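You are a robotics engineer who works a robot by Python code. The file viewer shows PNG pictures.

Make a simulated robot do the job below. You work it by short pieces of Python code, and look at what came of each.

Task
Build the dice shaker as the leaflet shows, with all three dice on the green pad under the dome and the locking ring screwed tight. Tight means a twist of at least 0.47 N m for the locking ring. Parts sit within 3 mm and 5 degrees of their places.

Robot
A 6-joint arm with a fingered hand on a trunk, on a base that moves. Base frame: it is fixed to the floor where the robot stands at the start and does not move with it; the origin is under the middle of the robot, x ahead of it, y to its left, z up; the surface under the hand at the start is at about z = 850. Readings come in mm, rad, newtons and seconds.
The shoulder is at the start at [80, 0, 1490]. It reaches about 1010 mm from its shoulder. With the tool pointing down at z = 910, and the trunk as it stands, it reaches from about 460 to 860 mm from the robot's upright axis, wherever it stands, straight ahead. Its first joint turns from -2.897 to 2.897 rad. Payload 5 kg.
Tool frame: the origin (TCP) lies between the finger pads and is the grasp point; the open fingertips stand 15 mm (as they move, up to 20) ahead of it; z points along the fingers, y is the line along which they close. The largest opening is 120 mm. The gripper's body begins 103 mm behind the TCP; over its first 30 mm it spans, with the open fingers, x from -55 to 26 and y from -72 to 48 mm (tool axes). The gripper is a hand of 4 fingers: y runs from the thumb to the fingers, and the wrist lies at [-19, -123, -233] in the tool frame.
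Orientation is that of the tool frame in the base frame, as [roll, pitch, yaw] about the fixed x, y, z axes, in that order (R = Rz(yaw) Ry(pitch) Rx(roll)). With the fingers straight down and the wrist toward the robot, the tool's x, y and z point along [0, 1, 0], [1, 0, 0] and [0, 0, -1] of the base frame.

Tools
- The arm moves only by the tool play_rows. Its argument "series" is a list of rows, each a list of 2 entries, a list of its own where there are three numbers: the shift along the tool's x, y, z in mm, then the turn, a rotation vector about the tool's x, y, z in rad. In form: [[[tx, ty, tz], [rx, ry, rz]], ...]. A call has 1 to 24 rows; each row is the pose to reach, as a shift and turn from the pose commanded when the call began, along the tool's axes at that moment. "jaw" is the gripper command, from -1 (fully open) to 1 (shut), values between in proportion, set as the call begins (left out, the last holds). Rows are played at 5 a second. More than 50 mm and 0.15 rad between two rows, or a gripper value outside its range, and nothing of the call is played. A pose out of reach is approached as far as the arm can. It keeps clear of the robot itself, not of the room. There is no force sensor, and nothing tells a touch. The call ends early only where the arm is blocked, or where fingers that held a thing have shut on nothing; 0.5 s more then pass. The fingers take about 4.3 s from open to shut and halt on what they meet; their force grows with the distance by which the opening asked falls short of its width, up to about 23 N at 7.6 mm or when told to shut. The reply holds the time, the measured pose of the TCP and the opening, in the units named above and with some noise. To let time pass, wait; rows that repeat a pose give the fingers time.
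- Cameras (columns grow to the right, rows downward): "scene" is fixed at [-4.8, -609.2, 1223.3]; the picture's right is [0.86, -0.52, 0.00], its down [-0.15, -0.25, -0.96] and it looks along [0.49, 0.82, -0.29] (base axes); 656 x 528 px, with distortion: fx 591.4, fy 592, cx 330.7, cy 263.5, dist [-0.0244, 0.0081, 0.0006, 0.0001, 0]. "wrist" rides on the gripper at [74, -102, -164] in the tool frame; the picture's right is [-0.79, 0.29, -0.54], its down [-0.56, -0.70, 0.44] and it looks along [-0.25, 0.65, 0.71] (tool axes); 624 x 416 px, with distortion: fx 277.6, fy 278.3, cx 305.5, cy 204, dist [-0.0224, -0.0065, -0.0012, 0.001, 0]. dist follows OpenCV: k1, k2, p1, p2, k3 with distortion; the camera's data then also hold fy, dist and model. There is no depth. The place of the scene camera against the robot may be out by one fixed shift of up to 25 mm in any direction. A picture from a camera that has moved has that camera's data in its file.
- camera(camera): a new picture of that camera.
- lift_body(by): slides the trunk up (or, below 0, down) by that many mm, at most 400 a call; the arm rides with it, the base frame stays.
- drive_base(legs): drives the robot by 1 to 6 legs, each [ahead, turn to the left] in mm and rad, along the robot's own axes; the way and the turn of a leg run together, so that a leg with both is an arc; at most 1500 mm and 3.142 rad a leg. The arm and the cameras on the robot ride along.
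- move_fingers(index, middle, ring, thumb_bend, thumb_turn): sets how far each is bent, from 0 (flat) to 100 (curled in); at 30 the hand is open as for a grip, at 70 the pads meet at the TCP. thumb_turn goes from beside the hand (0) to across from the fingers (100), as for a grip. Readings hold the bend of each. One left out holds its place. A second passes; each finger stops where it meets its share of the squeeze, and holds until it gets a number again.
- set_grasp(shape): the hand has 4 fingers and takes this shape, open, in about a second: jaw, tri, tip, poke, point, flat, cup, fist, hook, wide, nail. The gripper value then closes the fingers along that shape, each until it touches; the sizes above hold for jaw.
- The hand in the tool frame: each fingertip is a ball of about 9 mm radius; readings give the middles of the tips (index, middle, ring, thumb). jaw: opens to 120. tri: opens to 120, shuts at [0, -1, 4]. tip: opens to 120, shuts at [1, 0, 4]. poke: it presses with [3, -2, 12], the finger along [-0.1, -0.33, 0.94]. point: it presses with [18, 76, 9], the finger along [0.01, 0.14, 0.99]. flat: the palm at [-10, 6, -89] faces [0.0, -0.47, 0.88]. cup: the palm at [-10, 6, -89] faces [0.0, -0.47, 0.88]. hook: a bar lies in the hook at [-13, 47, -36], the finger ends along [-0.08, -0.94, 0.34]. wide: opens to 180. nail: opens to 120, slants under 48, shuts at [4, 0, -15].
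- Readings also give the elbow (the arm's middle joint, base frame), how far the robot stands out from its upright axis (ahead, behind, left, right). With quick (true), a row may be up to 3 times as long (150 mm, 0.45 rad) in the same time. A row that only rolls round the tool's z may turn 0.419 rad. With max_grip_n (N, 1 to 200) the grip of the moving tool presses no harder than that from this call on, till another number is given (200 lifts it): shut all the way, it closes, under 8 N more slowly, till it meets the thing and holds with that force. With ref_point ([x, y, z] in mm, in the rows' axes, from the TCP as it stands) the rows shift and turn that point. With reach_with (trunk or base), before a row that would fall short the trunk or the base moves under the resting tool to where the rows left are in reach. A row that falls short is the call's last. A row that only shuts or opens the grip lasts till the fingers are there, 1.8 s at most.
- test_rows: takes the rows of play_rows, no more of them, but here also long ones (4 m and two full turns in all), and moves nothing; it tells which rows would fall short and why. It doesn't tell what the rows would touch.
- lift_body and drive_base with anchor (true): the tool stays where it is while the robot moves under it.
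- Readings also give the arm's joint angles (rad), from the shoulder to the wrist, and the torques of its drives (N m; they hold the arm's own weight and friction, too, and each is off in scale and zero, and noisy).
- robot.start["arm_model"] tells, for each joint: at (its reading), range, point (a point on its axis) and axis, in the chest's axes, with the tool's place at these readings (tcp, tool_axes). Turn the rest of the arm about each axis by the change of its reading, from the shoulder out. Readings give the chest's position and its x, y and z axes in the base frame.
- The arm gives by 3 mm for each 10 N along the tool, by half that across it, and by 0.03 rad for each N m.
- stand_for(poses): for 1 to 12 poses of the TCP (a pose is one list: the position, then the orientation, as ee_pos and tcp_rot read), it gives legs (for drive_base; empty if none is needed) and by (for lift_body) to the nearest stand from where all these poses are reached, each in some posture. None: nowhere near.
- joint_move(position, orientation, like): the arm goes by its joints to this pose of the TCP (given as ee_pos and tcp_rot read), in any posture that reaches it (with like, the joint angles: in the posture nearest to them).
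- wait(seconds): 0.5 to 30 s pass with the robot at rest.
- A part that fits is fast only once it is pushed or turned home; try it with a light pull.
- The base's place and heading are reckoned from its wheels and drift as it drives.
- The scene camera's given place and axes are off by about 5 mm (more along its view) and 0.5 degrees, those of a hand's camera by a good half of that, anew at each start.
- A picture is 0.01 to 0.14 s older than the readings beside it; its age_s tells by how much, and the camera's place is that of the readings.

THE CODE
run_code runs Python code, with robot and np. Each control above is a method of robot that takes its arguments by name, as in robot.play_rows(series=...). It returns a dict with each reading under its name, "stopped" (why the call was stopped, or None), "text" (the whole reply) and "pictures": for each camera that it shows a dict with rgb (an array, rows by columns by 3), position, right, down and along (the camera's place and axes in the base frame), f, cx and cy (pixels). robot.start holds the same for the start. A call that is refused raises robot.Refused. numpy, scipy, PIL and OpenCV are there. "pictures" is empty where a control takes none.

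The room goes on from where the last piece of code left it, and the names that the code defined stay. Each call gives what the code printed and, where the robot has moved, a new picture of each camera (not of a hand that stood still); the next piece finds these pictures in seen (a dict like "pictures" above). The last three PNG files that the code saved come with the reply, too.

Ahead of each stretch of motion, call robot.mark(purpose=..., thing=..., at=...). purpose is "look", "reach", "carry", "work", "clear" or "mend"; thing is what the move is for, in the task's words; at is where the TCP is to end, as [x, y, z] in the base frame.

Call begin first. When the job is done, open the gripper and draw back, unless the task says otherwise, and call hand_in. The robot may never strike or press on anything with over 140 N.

Request:
begin()

```text
The code runs in /workdir/runs/start0.
t: 0.0
ee_pos: [560.5, -200.3, 1176.6]
tcp_rot: [-3.141, 0.0, 1.57]
grip_width: 119.7
shape: jaw
bend: [30.0, 30.0, 30.0, 30.0, 97.0]
fingertips: [[7.8, 68.3, 4.2], [-14.7, 68.3, 4.7], [-36.7, 69.5, 0.3], [-0.5, -69.2, 2.3]]
joint angles: [0.552, 0.445, 0.0, 2.154, 0.354, -2.004, -0.302]
joint torques: [0.21, 25.36, -0.38, 6.12, 0.37, 1.17, 0.05]
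elbow: [258.6, -109.1, 1139.6]
trunk travel left (down, up): [-769.0, 71.0]
robot x, y, heading: [0.9, -0.7, 0.001]
stands out: [652.0, 296.0, 338.0, 338.0]
chest position: [0.8, 0.7, 1490.0]
chest axes: [[1.0, 0.0, -0.0001], [0.0, 1.0, 0.0001], [0.0001, -0.0001, 1.0]]
at 0 s; pictures: scene, wrist
```

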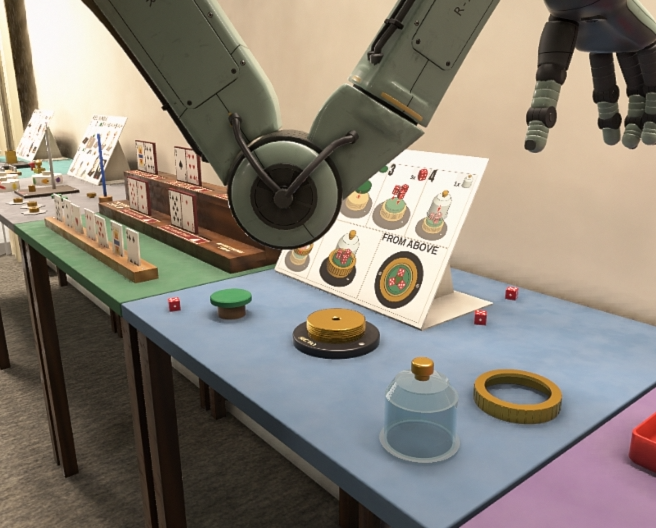

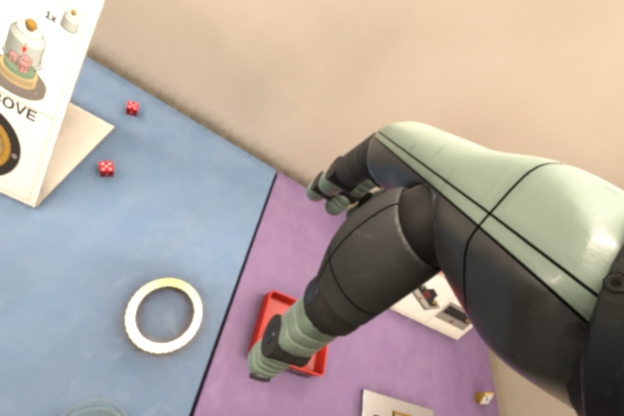

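```python
import cv2, json
from PIL import Image
print(robot.start.keys())
print(robot.start['arm_model'])
for k,p in robot.start['pictures'].items():
    print(k,{a:(b if a!='rgb' else b.shape) for a,b in p.items()})
def save(img,name,box=None,s=1):
    if box is not None:
        img=img[box[1]:box[3],box[0]:box[2]]
    Image.fromarray(cv2.resize(img,None,fx=s,fy=s,interpolation=cv2.INTER_CUBIC)).save(name)
S0=robot.start['pictures']['scene'];W0=robot.start['pictures']['wrist']
save(S0['rgb'],'a.png',(260,135,510,345),5)
save(S0['rgb'],'b.png',(150,260,590,480),3)
save(W0['rgb'],'c.png',(0,0,312,416),3)
```

```text
dict_keys(['stopped', 'text', 't', 'ee_pos', 'tcp_rot', 'grip_width', 'shape', 'bend', 'fingertips', 'joint angles', 'joint torques', 'elbow', 'trunk travel left (down, up)', 'robot x, y, heading', 'stands out', 'chest position', 'chest axes', 'pictures', 'arm_model'])
{'at': [0.55083, 0.44576, 0.0, 2.15426, 0.3543, -2.00434, -0.30177], 'range': [[-2.86234, 2.86234], [-1.15192, 2.16421], [0.0, 0.0], [0.03491, 2.56563], [-2.86234, 2.86234], [-2.00713, 2.00713], [-3.00197, 3.00197]], 'point': [[79.9, 0.1, 105.1], [79.9, 0.1, 0.1], [124.8, -27.5, -110.1], [259.3, -110.1, -350.5], [335.3, -156.8, -277.3], [436.8, -219.1, -79.2], [478.9, -219.1, -135.1]], 'axis': [[0.0001, -0.0001, -1.0], [-0.5234, -0.8521, 0.0], [0.0, 0.0, 0.0], [-0.5234, -0.8521, 0.0], [0.4391, -0.2697, 0.857], [-0.2375, -0.9548, -0.1788], [0.6019, -0.0002, -0.7985]], 'slides': [False, False, False, False, False, False, False], 'tcp': [559.7, -199.7, -312.2], 'tool_axes': [[0.0001, 1.0, -0.0002], [1.0, -0.0001, 0.0002], [0.0002, -0.0002, -1.0]]}
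scene {'position': array([  -4.8, -609.2, 1223.3]), 'right': array([ 0.8567, -0.5158,  0.    ]), 'down': array([-0.1499, -0.2489, -0.9569]), 'along': array([ 0.4936,  0.8197, -0.2906]), 'f': 591.4, 'cx': 330.7, 'cy': 263.5, 'fy': 592.0, 'dist': array([-0.0244,  0.0081,  0.0006,  0.0001,  0.    ]), 'model': 'radial', 'age_s': 0.093, 'rgb': (528, 656, 3)}
wrist {'position': array([ 458.3, -125.9, 1343. ]), 'right': array([ 0.288 , -0.7898,  0.5415]), 'down': array([-0.7004, -0.5593, -0.4434]), 'along': array([ 0.6531, -0.2516, -0.7143]), 'f': 277.6, 'cx': 305.5, 'cy': 204.0, 'fy': 278.3, 'dist': array([-0.0224, -0.0065, -0.0012,  0.001 ,  0.    ]), 'model': 'radial', 'age_s': 0.127, 'rgb': (416, 624, 3)}
at 0 s; pictures: a.png, b.png, c.png
```

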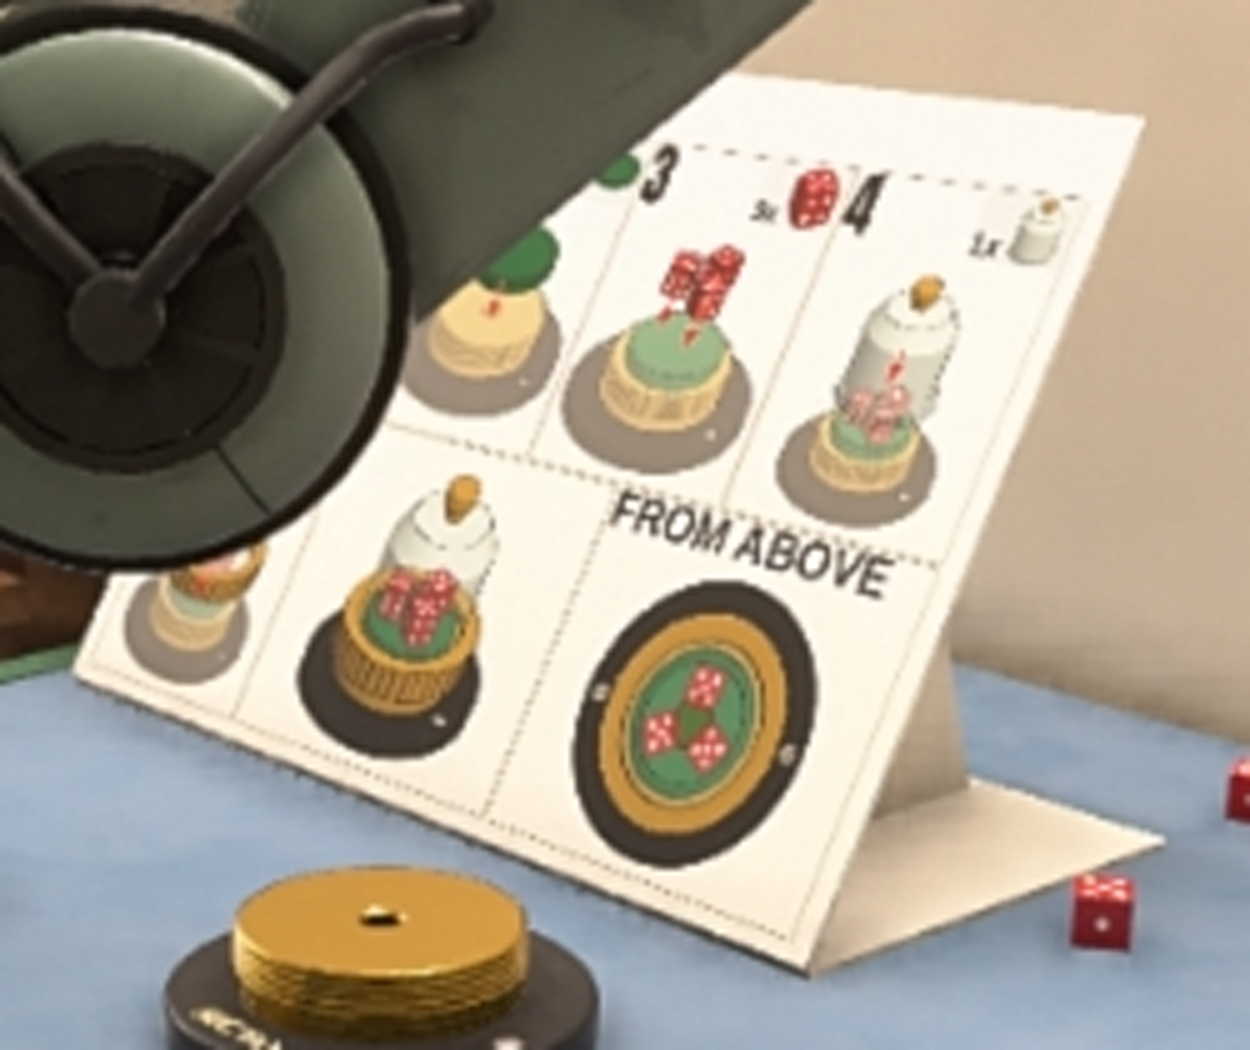

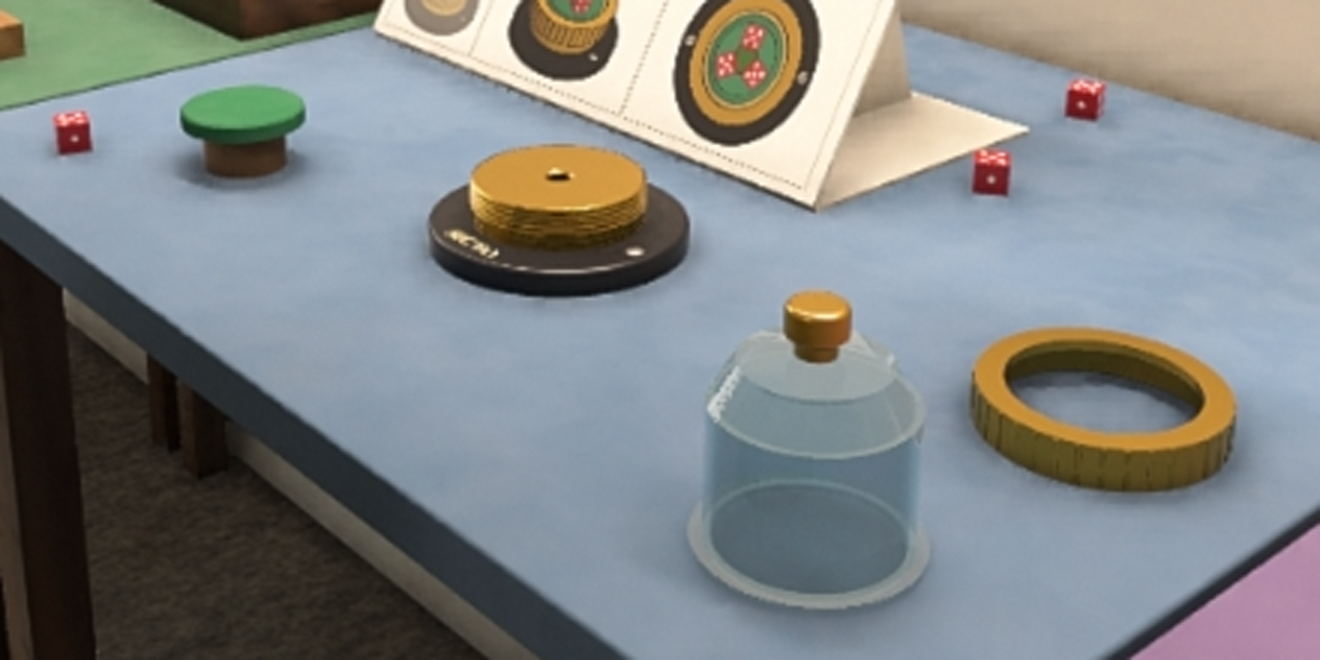

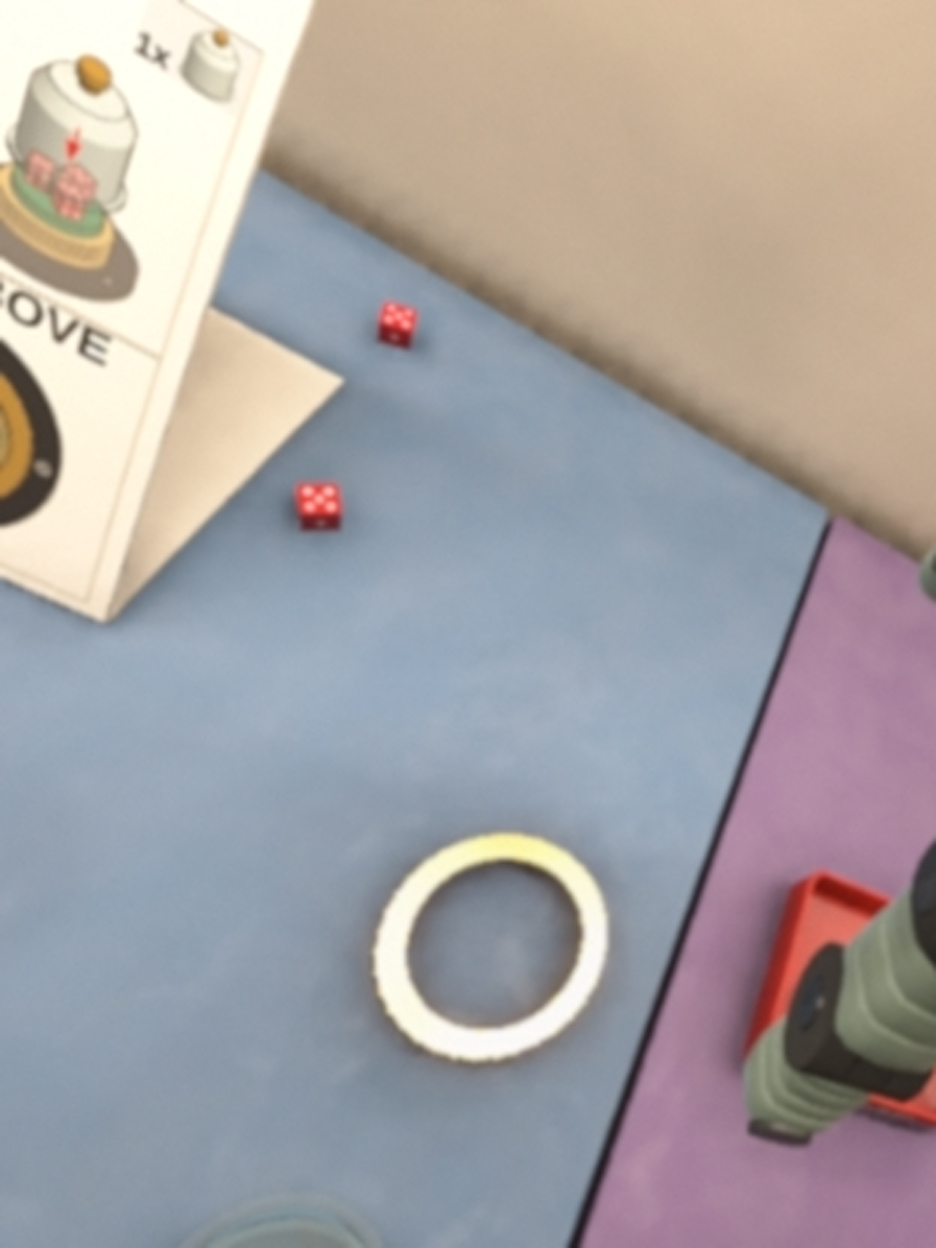

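```python
from scipy.spatial.transform import Rotation as Rot, Slerp
np.set_printoptions(precision=3,suppress=True,linewidth=160)
def Kof(p): return np.array([[p['f'],0,p['cx']],[0,p.get('fy',p['f']),p['cy']],[0,0,1.]])
def Rc(p): return np.stack([p['right'],p['down'],p['along']],1)
def ray(p,uv):
    n=cv2.undistortPoints(np.array(uv,float).reshape(1,1,2),Kof(p),np.array(p['dist'])).ravel()
    d=Rc(p)@np.array([n[0],n[1],1]); return np.array(p['position'],float),d/np.linalg.norm(d)
def onz(p,uv,z):
    o,d=ray(p,uv); return o+d*(z-o[2])/d[2]
def proj(p,P):
    P=np.atleast_2d(np.array(P,float)); X=(P-p['position'])@Rc(p)
    uv,_=cv2.projectPoints(X.reshape(-1,1,3),np.zeros(3),np.zeros(3),Kof(p),np.array(p['dist']))
    return uv.reshape(-1,2)
def tri(obs):
    A=np.zeros((3,3));b=np.zeros(3);L=[]
    for p,uv in obs:
        o,d=ray(p,uv);M=np.eye(3)-np.outer(d,d);A+=M;b+=M@o;L.append((o,M))
    X=np.linalg.solve(A,b);return X,[round(float(np.linalg.norm(M@(X-o))),1) for o,M in L]
def bp(u,v): return ((u+.5)/3-.5+150,(v+.5)/3-.5+260)
def cp(u,v): return ((u+.5)/3-.5,(v+.5)/3-.5)
pairs={'dieB':(bp(992,157),cp(318,497)),'dieC':(bp(1086,85),cp(398,316)),'leafcorner':(bp(815,209),cp(106,622)),'leafback':(bp(1029,129),cp(345,380)),'ring':(bp(1104,387),cp(492,945))}
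for k,(a,b) in pairs.items():
    print(k,tri([(S0,a),(W0,b)]),onz(S0,a,850),onz(W0,b,850))
for k,uv,z in [('dieA',bp(72,119),866),('pad',bp(243,105),880),('standbottom',bp(245,160),850),('base',bp(559,175),885),('dome',bp(809,543),850),('knob',bp(817,303),950)]:
    print(k,onz(S0,uv,z))
print('leaf', onz(S0,(275,269),850), 'table corner',onz(S0,(121,304),850))
```

```text
dieB (array([710.011,  68.496, 847.855]), [4.8, 4.8]) [701.589  67.039 850.   ] [712.592  64.539 850.   ]
dieC (array([849.884, 124.8  , 850.233]), [6.2, 6.2]) [843.123 126.954 850.   ] [855.434 121.288 850.   ]
leafcorner (array([599.614,  94.089, 830.096]), [3.3, 3.3]) [567.093  61.036 850.   ] [596.392  83.316 850.   ]
leafback (array([796.769, 120.379, 831.639]), [6.3, 6.3]) [753.142  88.636 850.   ] [789.509 107.789 850.   ]
ring (array([ 550.475, -153.733,  850.392]), [1.0, 1.0]) [ 550.08  -152.744  850.   ] [ 551.298 -154.491  850.   ]
dieA [258.254 356.185 866.   ]
pad [338.191 290.742 880.   ]
standbottom [334.607 282.735 850.   ]
base [430.677  98.461 885.   ]
dome [ 368.352 -177.704  850.   ]
knob [ 362.232 -182.508  950.   ]
leaf [508.123 470.213 850.   ] table corner [182.395 424.273 850.   ]
at 0 s; pictures: none, as the robot has not moved
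```

```python
from scipy.optimize import least_squares
AM=robot.start['arm_model']
q_at=np.array(AM['at']);q_rng=np.array(AM['range']);q_pt=np.array(AM['point']);q_ax=np.array(AM['axis'])
T0=np.eye(4);T0[:3,:3]=np.array(AM['tool_axes']).T;T0[:3,3]=AM['tcp']
J=[0,1,3,4,5,6]
def fk(q,full=False):
    T=np.eye(4);pts=[]
    for i in range(7):
        pts.append(T[:3,:3]@q_pt[i]+T[:3,3])
        if i==2: continue
        a=q_ax[i]/np.linalg.norm(q_ax[i]);R=cv2.Rodrigues(a*(q[i]-q_at[i]))[0]
        M=np.eye(4);M[:3,:3]=R;M[:3,3]=q_pt[i]-R@q_pt[i];T=T@M
    return (T@T0,np.array(pts)) if full else T@T0
def ik(P,R,q0,chest=(0,0,1490),hd=0):
    Rz=Rot.from_euler('z',hd).as_matrix()
    Pc=Rz.T@(np.array(P,float)-np.array(chest));Rcc=Rz.T@R
    def f(x):
        q=np.zeros(7);q[J]=x;T=fk(q)
        return np.r_[T[:3,3]-Pc,300*cv2.Rodrigues(T[:3,:3]@Rcc.T)[0].ravel()]
    x0=np.clip(np.array(q0)[J],q_rng[J,0]+1e-4,q_rng[J,1]-1e-4)
    r=least_squares(f,x0,bounds=(q_rng[J,0],q_rng[J,1]))
    q=np.zeros(7);q[J]=r.x
    return q,np.linalg.norm(r.fun)
Rdown=np.array([[0,1,0],[1,0,0],[0,0,-1.]]).T
def Rt(yaw=0,lean=0,side=0):
    # yaw deg about vertical; lean>0: fingers point away from wrist side (wrist lower)
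    return Rot.from_euler('z',yaw,degrees=True).as_matrix()@Rot.from_euler('y',-lean,degrees=True).as_matrix()@Rot.from_euler('x',side,degrees=True).as_matrix()@Rdown
q0=np.array(robot.start['joint angles'])
print(fk(q0,True))
for name,uv in [('corner',(121,304)),('frontedge',(400,527)),('frontedge2',(260,415)),('right1',(460,527)),('right2',(655,383)),('back',(655,337)),('back2',(455,270)),('left',(275,269))]:
    print(name,onz(S0,uv,832),onz(S0,uv,850))
print(onz(W0,(277,172),850),onz(W0,(88,57),850),onz(W0,(191,415),850))
for name,P in [('pad',(350,300,880)),('dieA',(280,380,858)),('base',(450,120,890)),('dome',(380,-170,950)),('ring',(550,-155,860)),('dieB',(705,58,858)),('dieC',(845,115,858))]:
    for cz in (1490,1560,1400,1300):
        ok=[]
        for yaw in range(-120,181,15):
            q,e=ik(P,Rt(yaw),[-np.arctan2(P[1],P[0]),0.3,0,1.5,0,-1.2,0],(0,0,cz))
            if e<1: ok.append(yaw)
        print(name,cz,ok)
```

```text
(array([[   0.001,    1.   ,   -0.   ,  559.331],
       [   1.   ,   -0.001,   -0.   , -200.24 ],
       [  -0.   ,   -0.   ,   -1.   , -312.646],
       [   0.   ,    0.   ,    0.   ,    1.   ]]), array([[  79.9  ,    0.1  ,  105.1  ],
       [  79.9  ,    0.1  ,    0.1  ],
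       [ 124.696,  -27.509, -110.14 ],
       [ 258.944, -110.17 , -350.66 ],
       [ 334.953, -156.998, -277.551],
       [ 436.552, -219.523,  -79.573],
       [ 478.617, -219.567, -135.499]]))
corner [191.421 474.106 832.   ] [182.395 424.273 850.   ]
frontedge [ 282.542 -256.28   832.   ] [ 269.324 -272.514  850.   ]
frontedge2 [252.688 -12.078 832.   ] [240.843 -39.546 850.   ]
right1 [ 330.015 -285.12   832.   ] [ 314.613 -300.028  850.   ]
right2 [ 750.679 -218.424  832.   ] [ 715.927 -236.4    850.   ]
back [ 899.743 -128.316  832.   ] [ 858.134 -150.437  850.   ]
back2 [868.788 311.509 832.   ] [828.603 269.156 850.   ]
left [532.855 522.261 832.   ] [508.123 470.213 850.   ]
[ 941.101 -198.679  850.   ] [891.554 246.727 850.   ] [ 453.02  -260.658  850.   ]
pad 1490 [-45, -30, -15, 0, 15, 30, 45, 60, 75, 90, 105, 120, 135, 150]
pad 1560 [-75, -60, -45, -30, -15, 0, 15, 30, 45, 60, 75, 90, 105, 120, 135, 150, 165, 180]
pad 1400 [-30, -15, 0, 15, 30, 45, 60, 75, 90, 105, 120]
pad 1300 [0, 15, 30, 45, 60, 75, 90]
dieA 1490 [-45, -30, -15, 0, 15, 30, 45, 60, 75, 90, 105, 120, 135, 150, 165, 180]
dieA 1560 [-105, -90, -75, -60, -45, -30, -15, 0, 15, 30, 45, 60, 75, 90, 105, 120, 135, 150, 165, 180]
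dieA 1400 [-15, 0, 15, 30, 45, 60, 75, 90, 105, 120, 135, 150]
dieA 1300 [0, 15, 30, 45, 60, 75, 90, 105, 120]
base 1490 [-75, -60, -45, -30, -15, 0, 15, 30, 45, 60, 75, 90, 105, 120]
base 1560 [-90, -75, -60, -45, -30, -15, 0, 15, 30, 45, 60, 75, 90, 105, 120, 135, 150]
base 1400 [-45, -30, -15, 0, 15, 30, 45, 60, 75, 90]
base 1300 [-30, -15, 0, 15, 30, 45, 60]
dome 1490 [-105, -90, -75, -60, -45, -30, -15, 0, 15, 30, 45]
dome 1560 [-120, -105, -90, -75, -60, -45, -30, -15, 0, 15, 30, 45, 60]
dome 1400 [-75, -60, -45, -30, -15, 0, 15]
dome 1300 []
ring 1490 [-120, -105, -90, -75, -60, -45, -30, -15, 0, 15, 30, 45, 60, 75, 90, 105, 120, 135, 150]
ring 1560 [-120, -105, -90, -75, -60, -45, -30, -15, 0, 15, 30, 45, 60, 75, 90, 105]
ring 1400 [-105, -90, -75, -60, -45, -30, -15, 0, 15, 30, 45, 60, 75]
ring 1300 [-75, -60, -45, -30, -15, 0, 15, 30, 45]
dieB 1490 [-90, -75, -60, -45, -30, -15, 0, 15, 30, 45, 60, 75]
dieB 1560 [-60, -45, -30, -15, 0, 15, 30, 45, 60]
dieB 1400 [-105, -90, -75, -60, -45, -30, -15, 0, 15, 30, 45, 60, 75, 90, 105]
dieB 1300 [-90, -75, -60, -45, -30, -15, 0, 15, 30, 45, 60, 75, 90, 105, 120]
dieC 1490 []
dieC 1560 []
dieC 1400 [-30, -15, 0, 15, 30]
dieC 1300 [-60, -45, -30, -15, 0, 15, 30, 45, 60]
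at 0 s; pictures: none, as the robot has not moved
```

```python
def Rof(r): return Rot.from_euler('xyz',r['tcp_rot']).as_matrix()
cmdP=np.array([560.,-200.,1177.3]);cmdR=Rdown.copy()
last=robot.start; LOG=[]
def mkpath(wps,step=40,astep=0.12,P0=None,R0=None,smooth=True,ease=True):
    P0=cmdP if P0 is None else P0; R0=cmdR if R0 is None else R0
    Ps=[np.array(P0,float)]+[np.array(w[0],float) for w in wps];Rs=[R0]+[w[1] for w in wps]
    cost=[max(np.linalg.norm(Ps[i+1]-Ps[i])/(wps[i][2] if len(wps[i])>2 else step),Rot.from_matrix(Rs[i].T@Rs[i+1]).magnitude()/astep,1e-3) for i in range(len(wps))]
    c=np.r_[0,np.cumsum(cost)]
    n=max(1,int(np.ceil(c[-1]+(1 if ease and c[-1]>2 else 0)-1e-6)))
    w=np.ones(n)
    if ease and n>=4: w[0]=w[-1]=0.5
    s=np.minimum(np.cumsum(w)/w.sum()*c[-1],c[-1])
    sl=Slerp(c,Rot.from_matrix(np.array(Rs)))
    Pa=np.array(Ps)
    return [(np.array([np.interp(t,c,Pa[:,k]) for k in range(3)]),sl(t).as_matrix()) for t in s]
def torows(path):
    return [[(cmdR.T@(P-cmdP)).tolist(),Rot.from_matrix(cmdR.T@R).as_rotvec().tolist()] for P,R in path]
def brief(r):
    print('t',r['t'],'stop',r['stopped'],'pos',r['ee_pos'],'cmd',cmdP,'drot',Rot.from_matrix(Rof(r)@cmdR.T).as_rotvec(),'w',r['grip_width'],'bend',r['bend'])
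    print('  q',r['joint angles'],'tq',r['joint torques'],'chest',r['chest position']); print('  tips',r['fingertips'])
def play(path,quiet=False,**kw):
    global cmdP,cmdR,last
    for i in range(0,len(path),24):
        seg=path[i:i+24]
        r=robot.play_rows(series=torows(seg),**kw);last=r;LOG.append(r)
        cmdP,cmdR=seg[-1][0].copy(),seg[-1][1].copy()
        if r['stopped']:
            print('STOPPED',r['text']);break
    if not quiet: brief(r)
    return r
def check(path,q=None,chest=None):
    q=np.array(last['joint angles']) if q is None else q
    chest=last['chest position'] if chest is None else chest
    for P,R in path:
        q,e=ik(P,R,q,chest,last['robot x, y, heading'][2]);T,pts=fk(q,True)
        print(P.round(0),q[J].round(2),round(e,1),'elbow',(pts[3]+chest).round(0),'wr',(pts[5]+chest).round(0))
    return q
p1=mkpath([((440,30,1100),Rt(25,15))])
q=check(p1)
print(robot.test_rows(series=torows(p1))['text'])
p2=mkpath([((370,270,990),Rt(35,5)),((355,300,880),Rt(35,0))],P0=p1[-1][0],R0=p1[-1][1]);check(p2,q)
check(p2,q,(0,0,1560))
print(tri([(S0,(488.5,158.5)),(W0,(120,-45))]))
```

```text
[ 551. -184. 1172.] [ 0.55  0.4   2.2   0.38 -1.99 -0.31] 0.0 elbow [ 247. -100. 1131.] wr [ 425. -208. 1402.]
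[ 534. -151. 1161.] [ 0.53  0.31  2.29  0.42 -1.97 -0.32] 0.0 elbow [ 221.  -81. 1115.] wr [ 401. -185. 1386.]
[ 517. -118. 1150.] [ 0.5   0.22  2.36  0.46 -1.93 -0.34] 0.0 elbow [ 192.  -61. 1102.] wr [ 378. -163. 1370.]
[ 500.  -85. 1139.] [ 0.47  0.13  2.43  0.5  -1.88 -0.36] 0.0 elbow [ 161.  -40. 1091.] wr [ 356. -140. 1353.]
[ 483.  -52. 1128.] [ 0.44  0.03  2.49  0.52 -1.81 -0.4 ] 0.0 elbow [ 126.  -20. 1084.] wr [ 335. -118. 1336.]
[ 466.  -19. 1117.] [ 0.39 -0.08  2.53  0.54 -1.73 -0.44] 0.0 elbow [  88.   -2. 1081.] wr [ 315.  -96. 1319.]
[ 449.   14. 1106.] [ 0.34 -0.18  2.56  0.56 -1.63 -0.48] 0.0 elbow [  48.   12. 1083.] wr [ 295.  -74. 1302.]
[ 440.   30. 1100.] [ 0.31 -0.23  2.57  0.56 -1.58 -0.51] 1.8 elbow [  28.   17. 1085.] wr [ 287.  -65. 1292.]
would fall short: row 8 (row 8: joint 3 at its end (1 is at the shoulder); short by 10.0 mm and 0.017 rad; no clear posture reaches the last pose from here; it does with the base -100.0 mm ahead and 0.0 to the left; it does with the tool turned by [-0.105, 0.244, 0.0] rad about the base axes; with reach_with the robot looks for a place from which the rows are in reach)
fingertips at the last pose, as now bent (base frame): [[497.0, 66.0, 1114.0], [507.0, 46.0, 1114.0], [515.0, 26.0, 1118.0], [380.0, 2.0, 1081.0]]
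[ 435.   47. 1092.] [ 0.23 -0.26  2.57  0.52 -1.54 -0.49] 2.3 elbow [  16.   16. 1087.] wr [ 286.  -48. 1286.]
[ 425.   81. 1077.] [ 0.08 -0.31  2.57  0.41 -1.48 -0.42] 0.3 elbow [  -5.    7. 1090.] wr [ 281.  -14. 1276.]
[ 415.  115. 1061.] [-0.09 -0.34  2.55  0.3  -1.41 -0.33] 0.0 elbow [ -17.   -8. 1093.] wr [ 278.   19. 1265.]
[ 405.  149. 1045.] [-0.26 -0.35  2.52  0.19 -1.37 -0.22] 0.0 elbow [ -18.  -25. 1094.] wr [ 275.   52. 1253.]
[ 395.  183. 1030.] [-0.42 -0.34  2.47  0.09 -1.34 -0.11] 0.0 elbow [ -10.  -40. 1093.] wr [ 272.   86. 1242.]
[ 385.  218. 1014.] [-0.56 -0.32  2.42  0.   -1.33 -0.01] 0.0 elbow [   4.  -47. 1091.] wr [ 269.  120. 1230.]
[375. 252. 998.] [-0.69 -0.28  2.36 -0.07 -1.33  0.08] 0.0 elbow [  22.  -48. 1088.] wr [ 266.  154. 1218.]
[368. 275. 973.] [-0.77 -0.26  2.27 -0.11 -1.3   0.15] 0.0 elbow [  31.  -47. 1087.] wr [ 265.  178. 1196.]
[363. 285. 936.] [-0.8  -0.26  2.17 -0.13 -1.23  0.2 ] 0.0 elbow [  34.  -48. 1087.] wr [ 265.  192. 1163.]
[358. 295. 899.] [-0.84 -0.25  2.06 -0.15 -1.17  0.24] 0.0 elbow [  39.  -46. 1086.] wr [ 265.  206. 1130.]
[355. 300. 880.] [-0.85 -0.24  2.   -0.16 -1.14  0.27] 0.0 elbow [  42.  -44. 1085.] wr [ 266.  213. 1113.]
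[ 435.   47. 1092.] [ 0.23 -0.37  2.41  0.53 -1.31 -0.61] 0.0 elbow [ -27.   25. 1166.] wr [ 284.  -47. 1288.]
[ 425.   81. 1077.] [ 0.07 -0.4   2.4   0.43 -1.24 -0.52] 0.0 elbow [ -43.    9. 1170.] wr [ 281.  -14. 1276.]
[ 415.  115. 1061.] [-0.09 -0.42  2.38  0.32 -1.17 -0.41] 0.0 elbow [ -50.  -12. 1173.] wr [ 278.   19. 1265.]
[ 405.  149. 1045.] [-0.26 -0.42  2.34  0.21 -1.13 -0.27] 0.0 elbow [ -46.  -34. 1173.] wr [ 275.   52. 1253.]
[ 395.  183. 1030.] [-0.42 -0.4   2.3   0.1  -1.1  -0.14] 0.0 elbow [ -34.  -51. 1171.] wr [ 272.   86. 1242.]
[ 385.  218. 1014.] [-0.56 -0.37  2.24  0.   -1.1  -0.01] 0.0 elbow [ -15.  -60. 1167.] wr [ 269.  120. 1230.]
[375. 252. 998.] [-0.69 -0.33  2.18 -0.07 -1.1   0.1 ] 0.0 elbow [   6.  -61. 1163.] wr [ 266.  154. 1218.]
[368. 275. 973.] [-0.77 -0.3   2.09 -0.12 -1.08  0.18] 0.0 elbow [  20.  -58. 1160.] wr [ 265.  178. 1196.]
[363. 285. 936.] [-0.8  -0.28  1.98 -0.14 -1.02  0.23] 0.0 elbow [  28.  -54. 1158.] wr [ 265.  192. 1163.]
[358. 295. 899.] [-0.84 -0.25  1.86 -0.17 -0.97  0.28] 0.0 elbow [  37.  -47. 1156.] wr [ 265.  206. 1130.]
[355. 300. 880.] [-0.85 -0.23  1.79 -0.18 -0.94  0.3 ] 0.0 elbow [  43.  -43. 1155.] wr [ 266.  213. 1113.]
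(array([ 833.281,  176.244, 1097.384]), [20.1, 20.1])
at 0 s; pictures: scene, wrist
```

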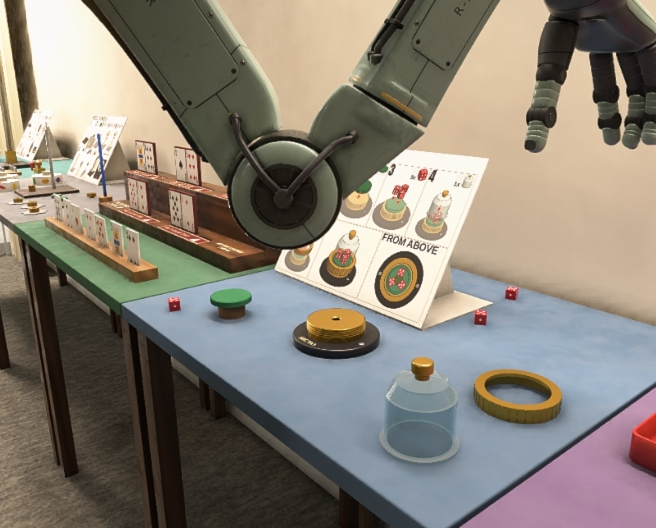

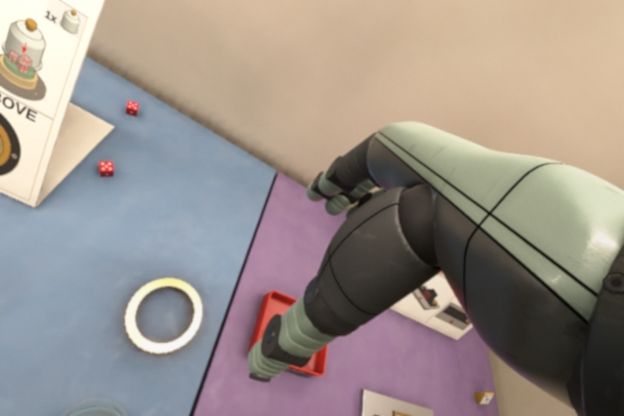

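```python
def pose6(P,R): return list(map(float,P))+Rot.from_matrix(R).as_euler('xyz').tolist()
def sf(L):
    r=robot.stand_for(poses=[pose6(P,R) for P,R in L]); return r['text'][:300]
print('pad',sf([((350,300,880),Rt(35)),((350,300,950),Rt(35))]))
print('dieA',sf([((280,380,858),Rt(50)),((280,380,950),Rt(50))]))
for y in (-60,-30,0,15,30,60,90):
    print('base',y,sf([((450,120,885),Rt(y)),((450,120,1010),Rt(y))]))
print('dome',sf([((380,-170,940),Rt(-20)),((380,-170,1030),Rt(-20)),((450,120,1030),Rt(10))]))
print('ring',sf([((550,-155,860),Rt(0)),((550,-155,1030),Rt(0))]))
print('dieB',sf([((705,58,858),Rt(50)),((705,58,950),Rt(50))]))
print('dieC',sf([((845,115,858),Rt(50)),((845,115,950),Rt(50))]))
print('near',sf([((350,300,950),Rt(35)),((280,380,858),Rt(50)),((280,380,950),Rt(50)),((450,120,885),Rt(15)),((450,120,1030),Rt(15)),((380,-170,1030),Rt(-20))]))
print('all',sf([((350,300,950),Rt(35)),((280,380,858),Rt(50)),((450,120,885),Rt(15)),((450,120,1030),Rt(15)),((380,-170,1030),Rt(-20)),((845,115,858),Rt(50))]))
```

```text
pad legs: []
by: 0.0
dieA legs: []
by: 0.0
base -60 legs: [[-75.0, 0.0]]
by: 0.0
base -30 legs: []
by: 0.0
base 0 legs: []
by: 0.0
base 15 legs: []
by: 0.0
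base 30 legs: []
by: 0.0
base 60 legs: []
by: 0.0
base 90 legs: [[-75.0, 0.0]]
by: 0.0
dome legs: [[-75.0, 0.0]]
by: 0.0
ring legs: []
by: 0.0
dieB legs: []
by: -200.0
dieC legs: [[0.0, 0.464], [167.7, 0.0], [0.0, -0.464]]
by: -200.0
near legs: []
by: 0.0
all legs: None
by: None
at 0 s; pictures: scene, wrist
```

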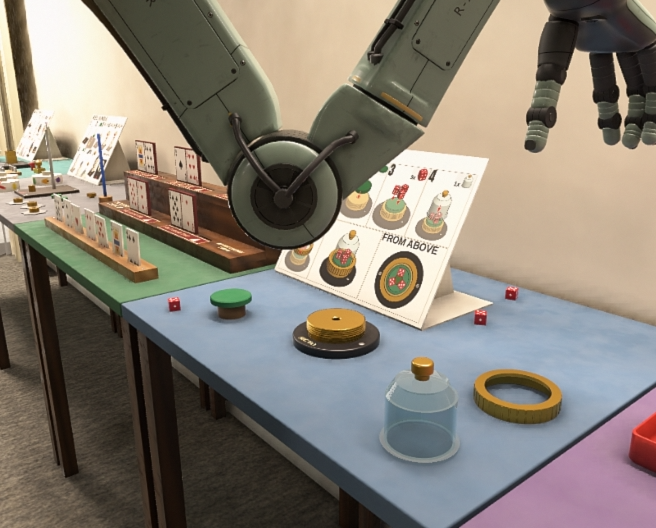

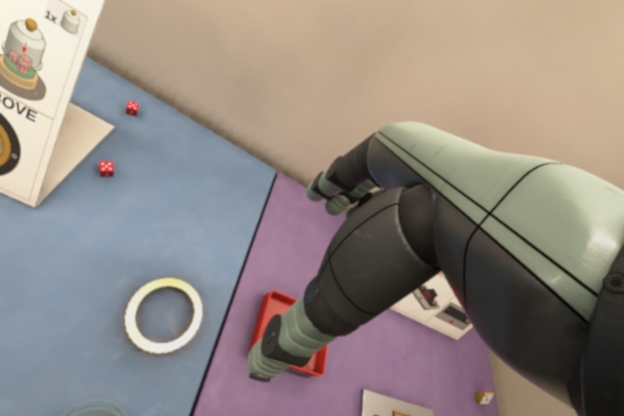

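```python
p1=mkpath([((470,10,1075),Rt(18,6))])
p2=mkpath([((385,250,985),Rt(35,0))],P0=p1[-1][0],R0=p1[-1][1])
t=robot.test_rows(series=torows(p1+p2))['text'];print(t)
if 'would fall short' not in t:
    robot.mark(purpose='reach',thing='green pad',at=[350,300,880])
    r=play(p1)
    print(r['pictures'].keys())
```

```text
every row is in reach
fingertips at the last pose, as now bent (base frame): [[436.0, 296.0, 981.0], [449.0, 278.0, 980.0], [462.0, 260.0, 985.0], [328.0, 211.0, 983.0]]
t 2.1 stop None pos [470.5, 12.1, 1075.0] cmd [ 470.   10. 1075.] drot [-0.004  0.002 -0.003] w 119.7 bend [30.0, 30.0, 30.0, 30.0, 97.0]
  q [0.194, -0.11, 0.0, 2.466, 0.335, -1.669, -0.354] tq [-0.01, 11.11, -0.4, 7.42, 0.62, 1.16, 0.14] chest [0.9, 0.5, 1490.0]
  tips [[7.8, 68.3, 4.2], [-14.7, 68.3, 4.7], [-36.7, 69.5, 0.3], [-0.2, -69.7, 2.2]]
dict_keys([])
at 2 s; pictures: scene, wrist
```

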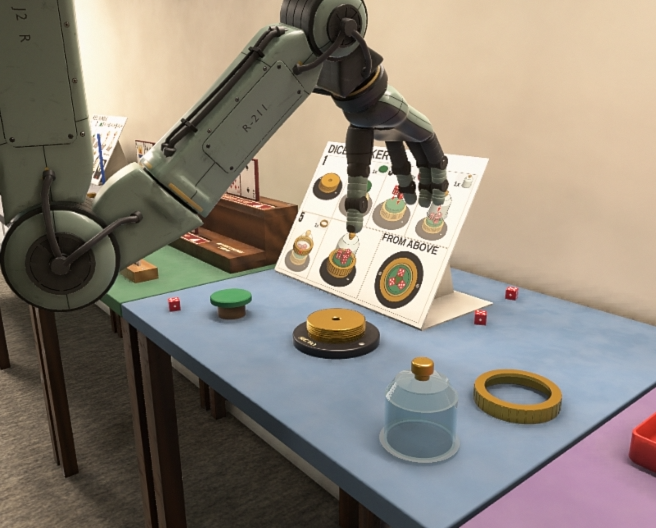

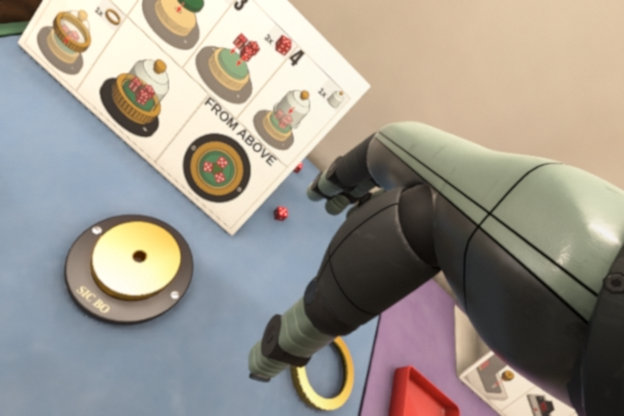

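```python
def snap(cam,n=4):
    ims=[];ps=[];rs=[]
    for i in range(n):
        r=robot.camera(camera=cam);p=r['pictures'][cam];ims.append(p['rgb'].astype(float));ps.append(p);rs.append(r)
    p=dict(ps[-1]);p['rgb']=np.clip(np.mean(ims,0)+.5,0,255).astype(np.uint8)
    for k in ('position','right','down','along'): p[k]=np.mean([x[k] for x in ps],0)
    if 'ee_pos' in rs[-1]:
        p['P']=np.mean([x['ee_pos'] for x in rs],0);p['R']=Rot.from_matrix([Rof(x) for x in rs]).mean().as_matrix();p['r']=rs[-1]
        p['sd']=np.std([x['ee_pos'] for x in rs],0)
    return p
W1=snap('wrist');S1=snap('scene',6)
print({k:v for k,v in W1.items() if k not in('rgb','r')})
save(W1['rgb'],'a.png',(0,0,380,245),4)
save(W1['rgb'],'b.png',(55,205,205,335),8)
save(S1['rgb'],'c.png',(260,135,530,345),5)
```

```text
{'position': array([ 335.6,   46.1, 1229.3]), 'right': array([ 0.464, -0.678,  0.57 ]), 'down': array([-0.447, -0.735, -0.51 ]), 'along': array([ 0.765, -0.018, -0.644]), 'f': 277.6, 'cx': 305.5, 'cy': 204.0, 'fy': 278.3, 'dist': array([-0.022, -0.006, -0.001,  0.001,  0.   ]), 'model': 'radial', 'age_s': 0.125}
at 2 s; pictures: a.png, b.png, c.png
```

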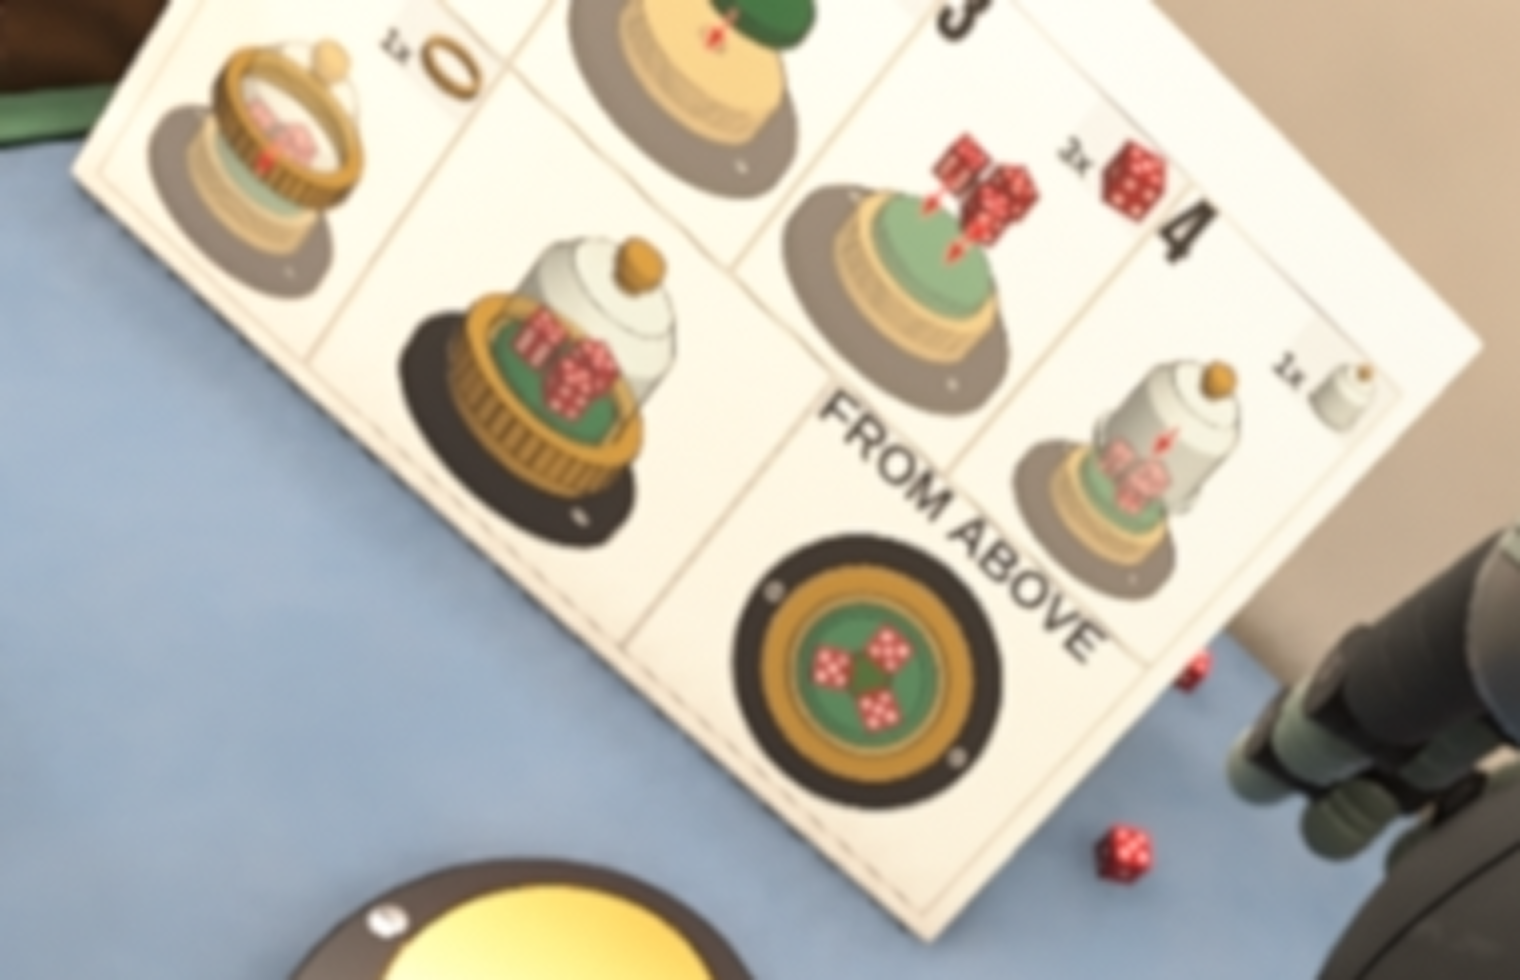

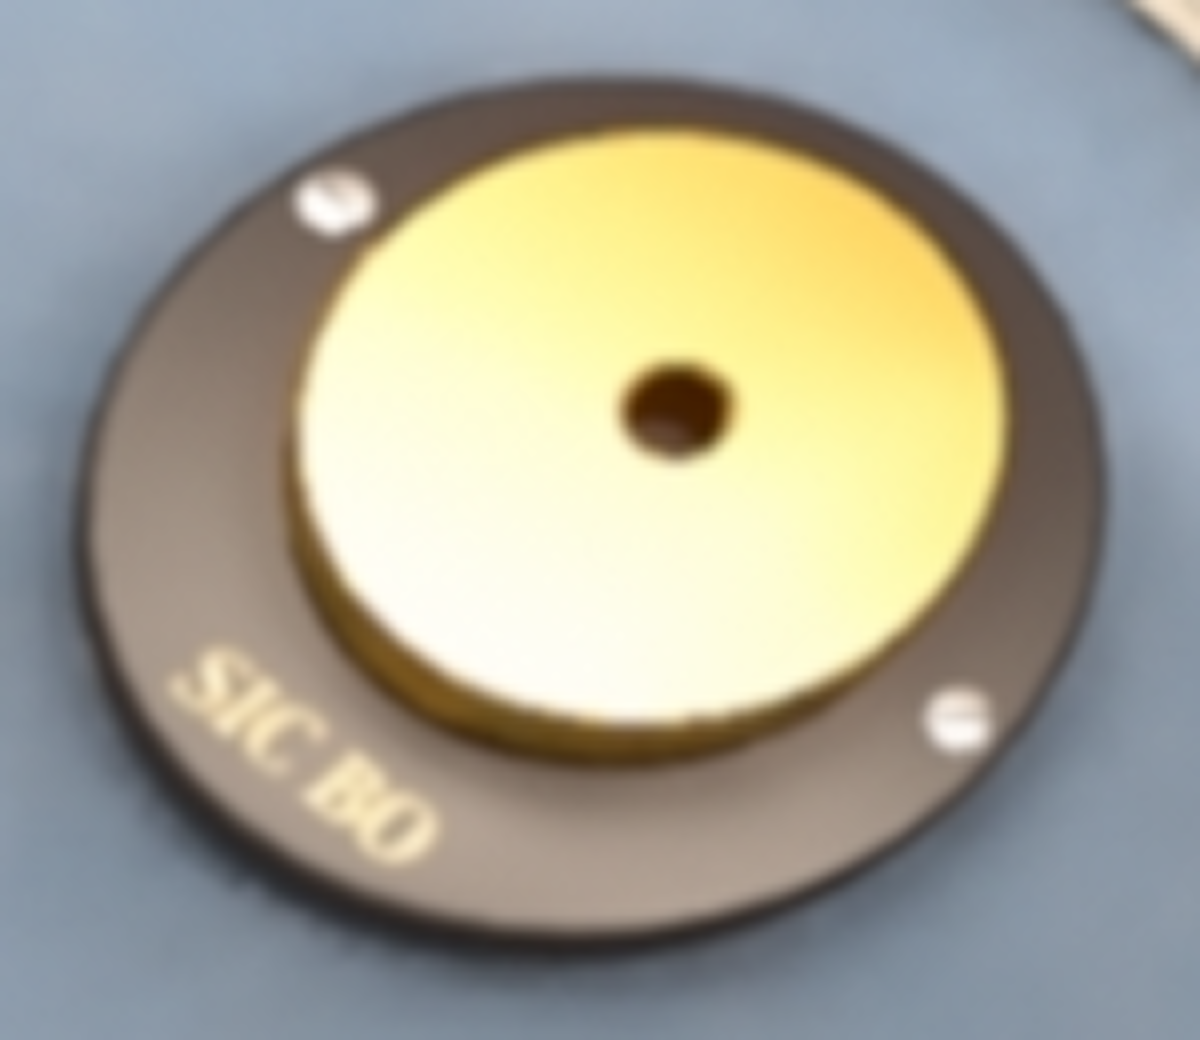

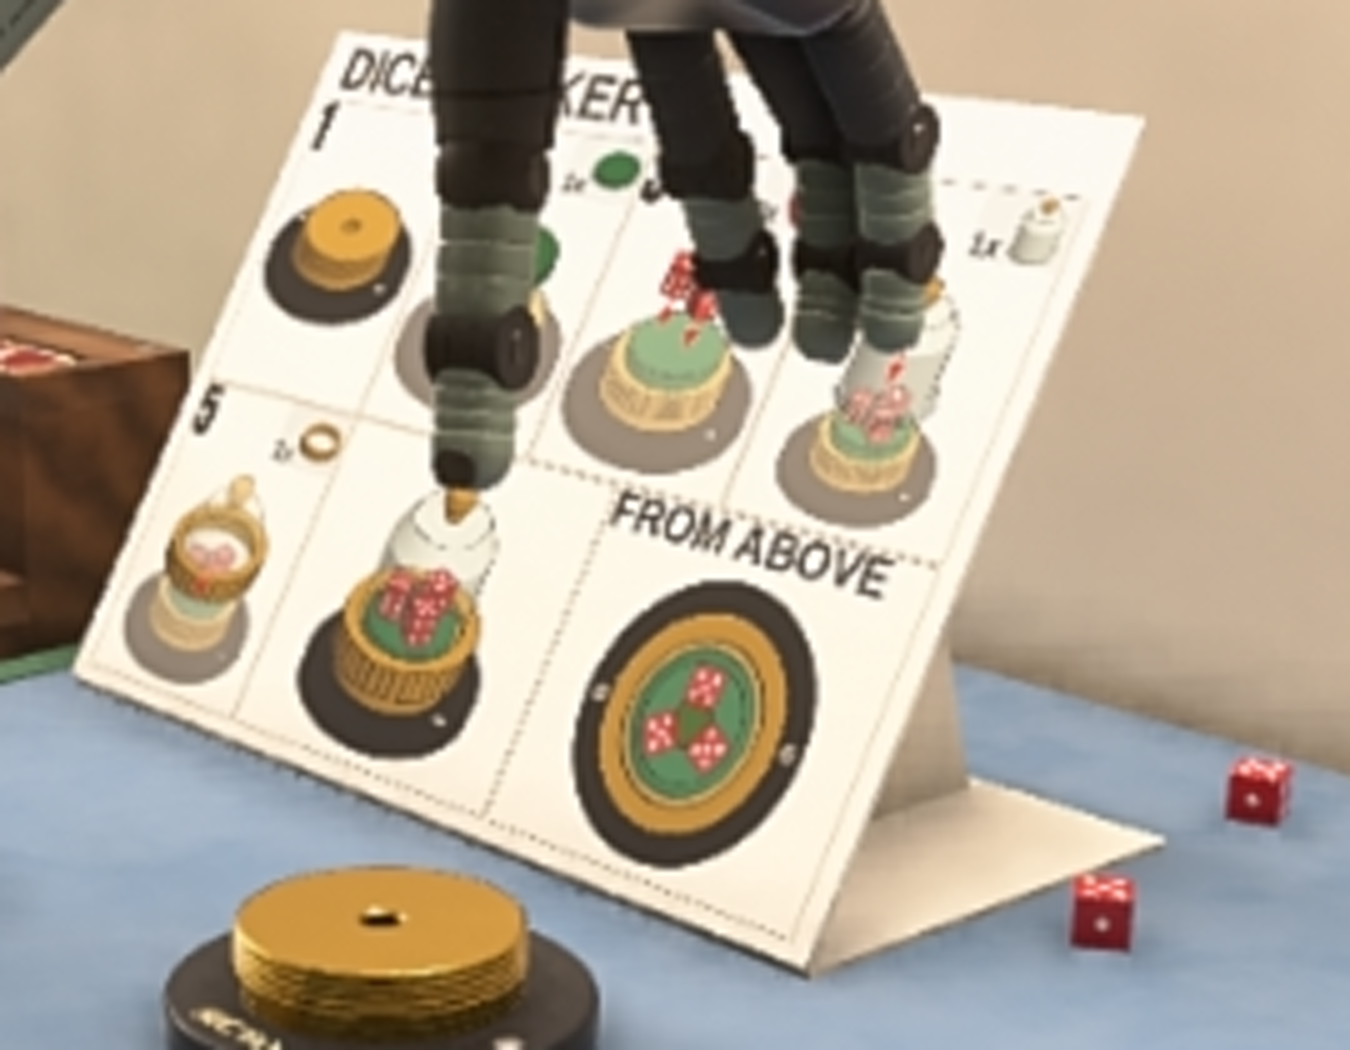

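```python
def un(u,v,s,ox=0,oy=0): return ((u+.5)/s-.5+ox,(v+.5)/s-.5+oy)
OBS={}
def add(name,p,uv): OBS.setdefault(name,[]).append((p,uv))
for k,uv in dict(BL=(70,175),BR=(930,944),TR=(1484,345),dieB=(1132,846)).items(): add(k,W1,un(*uv,4))
for k,uv in dict(hole=(678,411),scrR=(959,719)).items(): add(k,W1,un(*uv,8,55,205))
for k,uv in dict(BL=(73,674),BR=(808,972),TR=(1144,119),hole=(382,916),scrR=(509,1044),dieB=(1104,886),dieC=(1261,768),flap=(1166,842)).items(): add(k,S1,un(*uv,5,260,135))
for k,uv in dict(dieB=(318,497),dieC=(398,316),BR=(106,622),flap=(345,380)).items(): add(k,W0,un(*uv,3))
CAL=np.zeros(12)
def cal(p,c=None):
    c=CAL if c is None else c
    q=dict(p);R=Rc(p)
    U,_,Vt=np.linalg.svd(R);R=U@Vt
    if p['f']>400: q['position']=p['position']+c[0:3];R=R@cv2.Rodrigues(c[3:6])[0]
    else: q['position']=p['position']+R@c[6:9]+p.get('drift',0);R=R@cv2.Rodrigues(c[9:12])[0]
    q['right'],q['down'],q['along']=R.T
    return q
def BA(extra=None):
    global CAL,PTS
    names=[k for k in OBS if len(OBS[k])>1]
    X0=np.array([tri([(cal(p),uv) for p,uv in OBS[k]])[0] for k in names])
    def f(x,show=False):
        c=x[:12];X=x[12:].reshape(-1,3);res=[c[0:3]/15,c[3:6]/0.008,c[6:9]/2.5,c[9:12]/0.004]
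        for k,Xk in zip(names,X):
            e=[(proj(cal(p,c),Xk)[0]-uv) for p,uv in OBS[k]]
            if show: print(k,Xk.round(1),np.round(e,1).tolist())
            res+=[a/0.4 for a in e]
        if extra: res.append(extra(c,dict(zip(names,X))))
        return np.concatenate(res)
    r=least_squares(f,np.r_[CAL,X0.ravel()],x_scale=np.r_[[1]*3,[.002]*3,[1]*3,[.002]*3,np.ones(X0.size)],loss='soft_l1',f_scale=2)
    f(r.x,True);CAL=r.x[:12];PTS=dict(zip(names,r.x[12:].reshape(-1,3)));print('CAL',CAL.round(4).tolist(),r.cost)
BA()
# rectify leaflet
BL,BR,TR=PTS['BL'],PTS['BR'],PTS['TR']
ex=(BR-BL);Lw=np.linalg.norm(ex);ex/=Lw;ey=TR-BR;Lh=np.linalg.norm(ey);ey/=Lh;print(Lw,Lh,ex,ey,ex@ey)
def rect(p,O,ex,ey,w,h,s):
    a,b=np.meshgrid((np.arange(int(w*s))+.5)/s-w/2,h/2-(np.arange(int(h*s))+.5)/s)
    P=np.array(O)+a[...,None]*np.array(ex)+b[...,None]*np.array(ey)
    uv=proj(cal(p),P.reshape(-1,3)).reshape(*a.shape,2).astype(np.float32)
    return cv2.remap(p['rgb'],uv[...,0],uv[...,1],cv2.INTER_CUBIC)
O=BR-ex*75+ey*65
Image.fromarray(np.hstack([rect(W1,O,ex,ey,130,130,6),rect(S1,O,ex,ey,130,130,6)])).save('a.png')
```

```text
BL [541.4 503.7 853.9] [[-0.0, -0.0], [0.1, 0.0]]
BR [595.7  80.3 855.2] [[-0.0, 0.1], [-0.2, -0.0], [0.2, -0.1]]
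TR [ 740.5   98.4 1118.6] [[-0.1, 0.0], [0.0, -0.1]]
dieB [702.6  56.1 870.4] [[0.3, -0.2], [-0.2, 0.2], [0.0, 0.1]]
hole [461.8 125.8 887.7] [[-0.1, 0.0], [0.1, -0.0]]
scrR [469.8  67.5 864.9] [[-0.1, 0.0], [0.1, -0.0]]
dieC [838.8 110.4 871.4] [[-0.1, 0.0], [0.1, -0.0]]
flap [787.  105.9 853.8] [[0.3, -0.0], [-0.3, 0.0]]
CAL [11.393, 9.8645, 8.9949, 0.0037, 0.0087, 0.0058, -0.0637, -0.2551, 0.3165, 0.0016, 0.0014, -0.0025] 3.4909137391424903
426.87530107396225 301.1577664407311 [ 0.127 -0.992  0.003] [0.481 0.06  0.875] 0.004223727709982931
at 2 s; pictures: a.png
```

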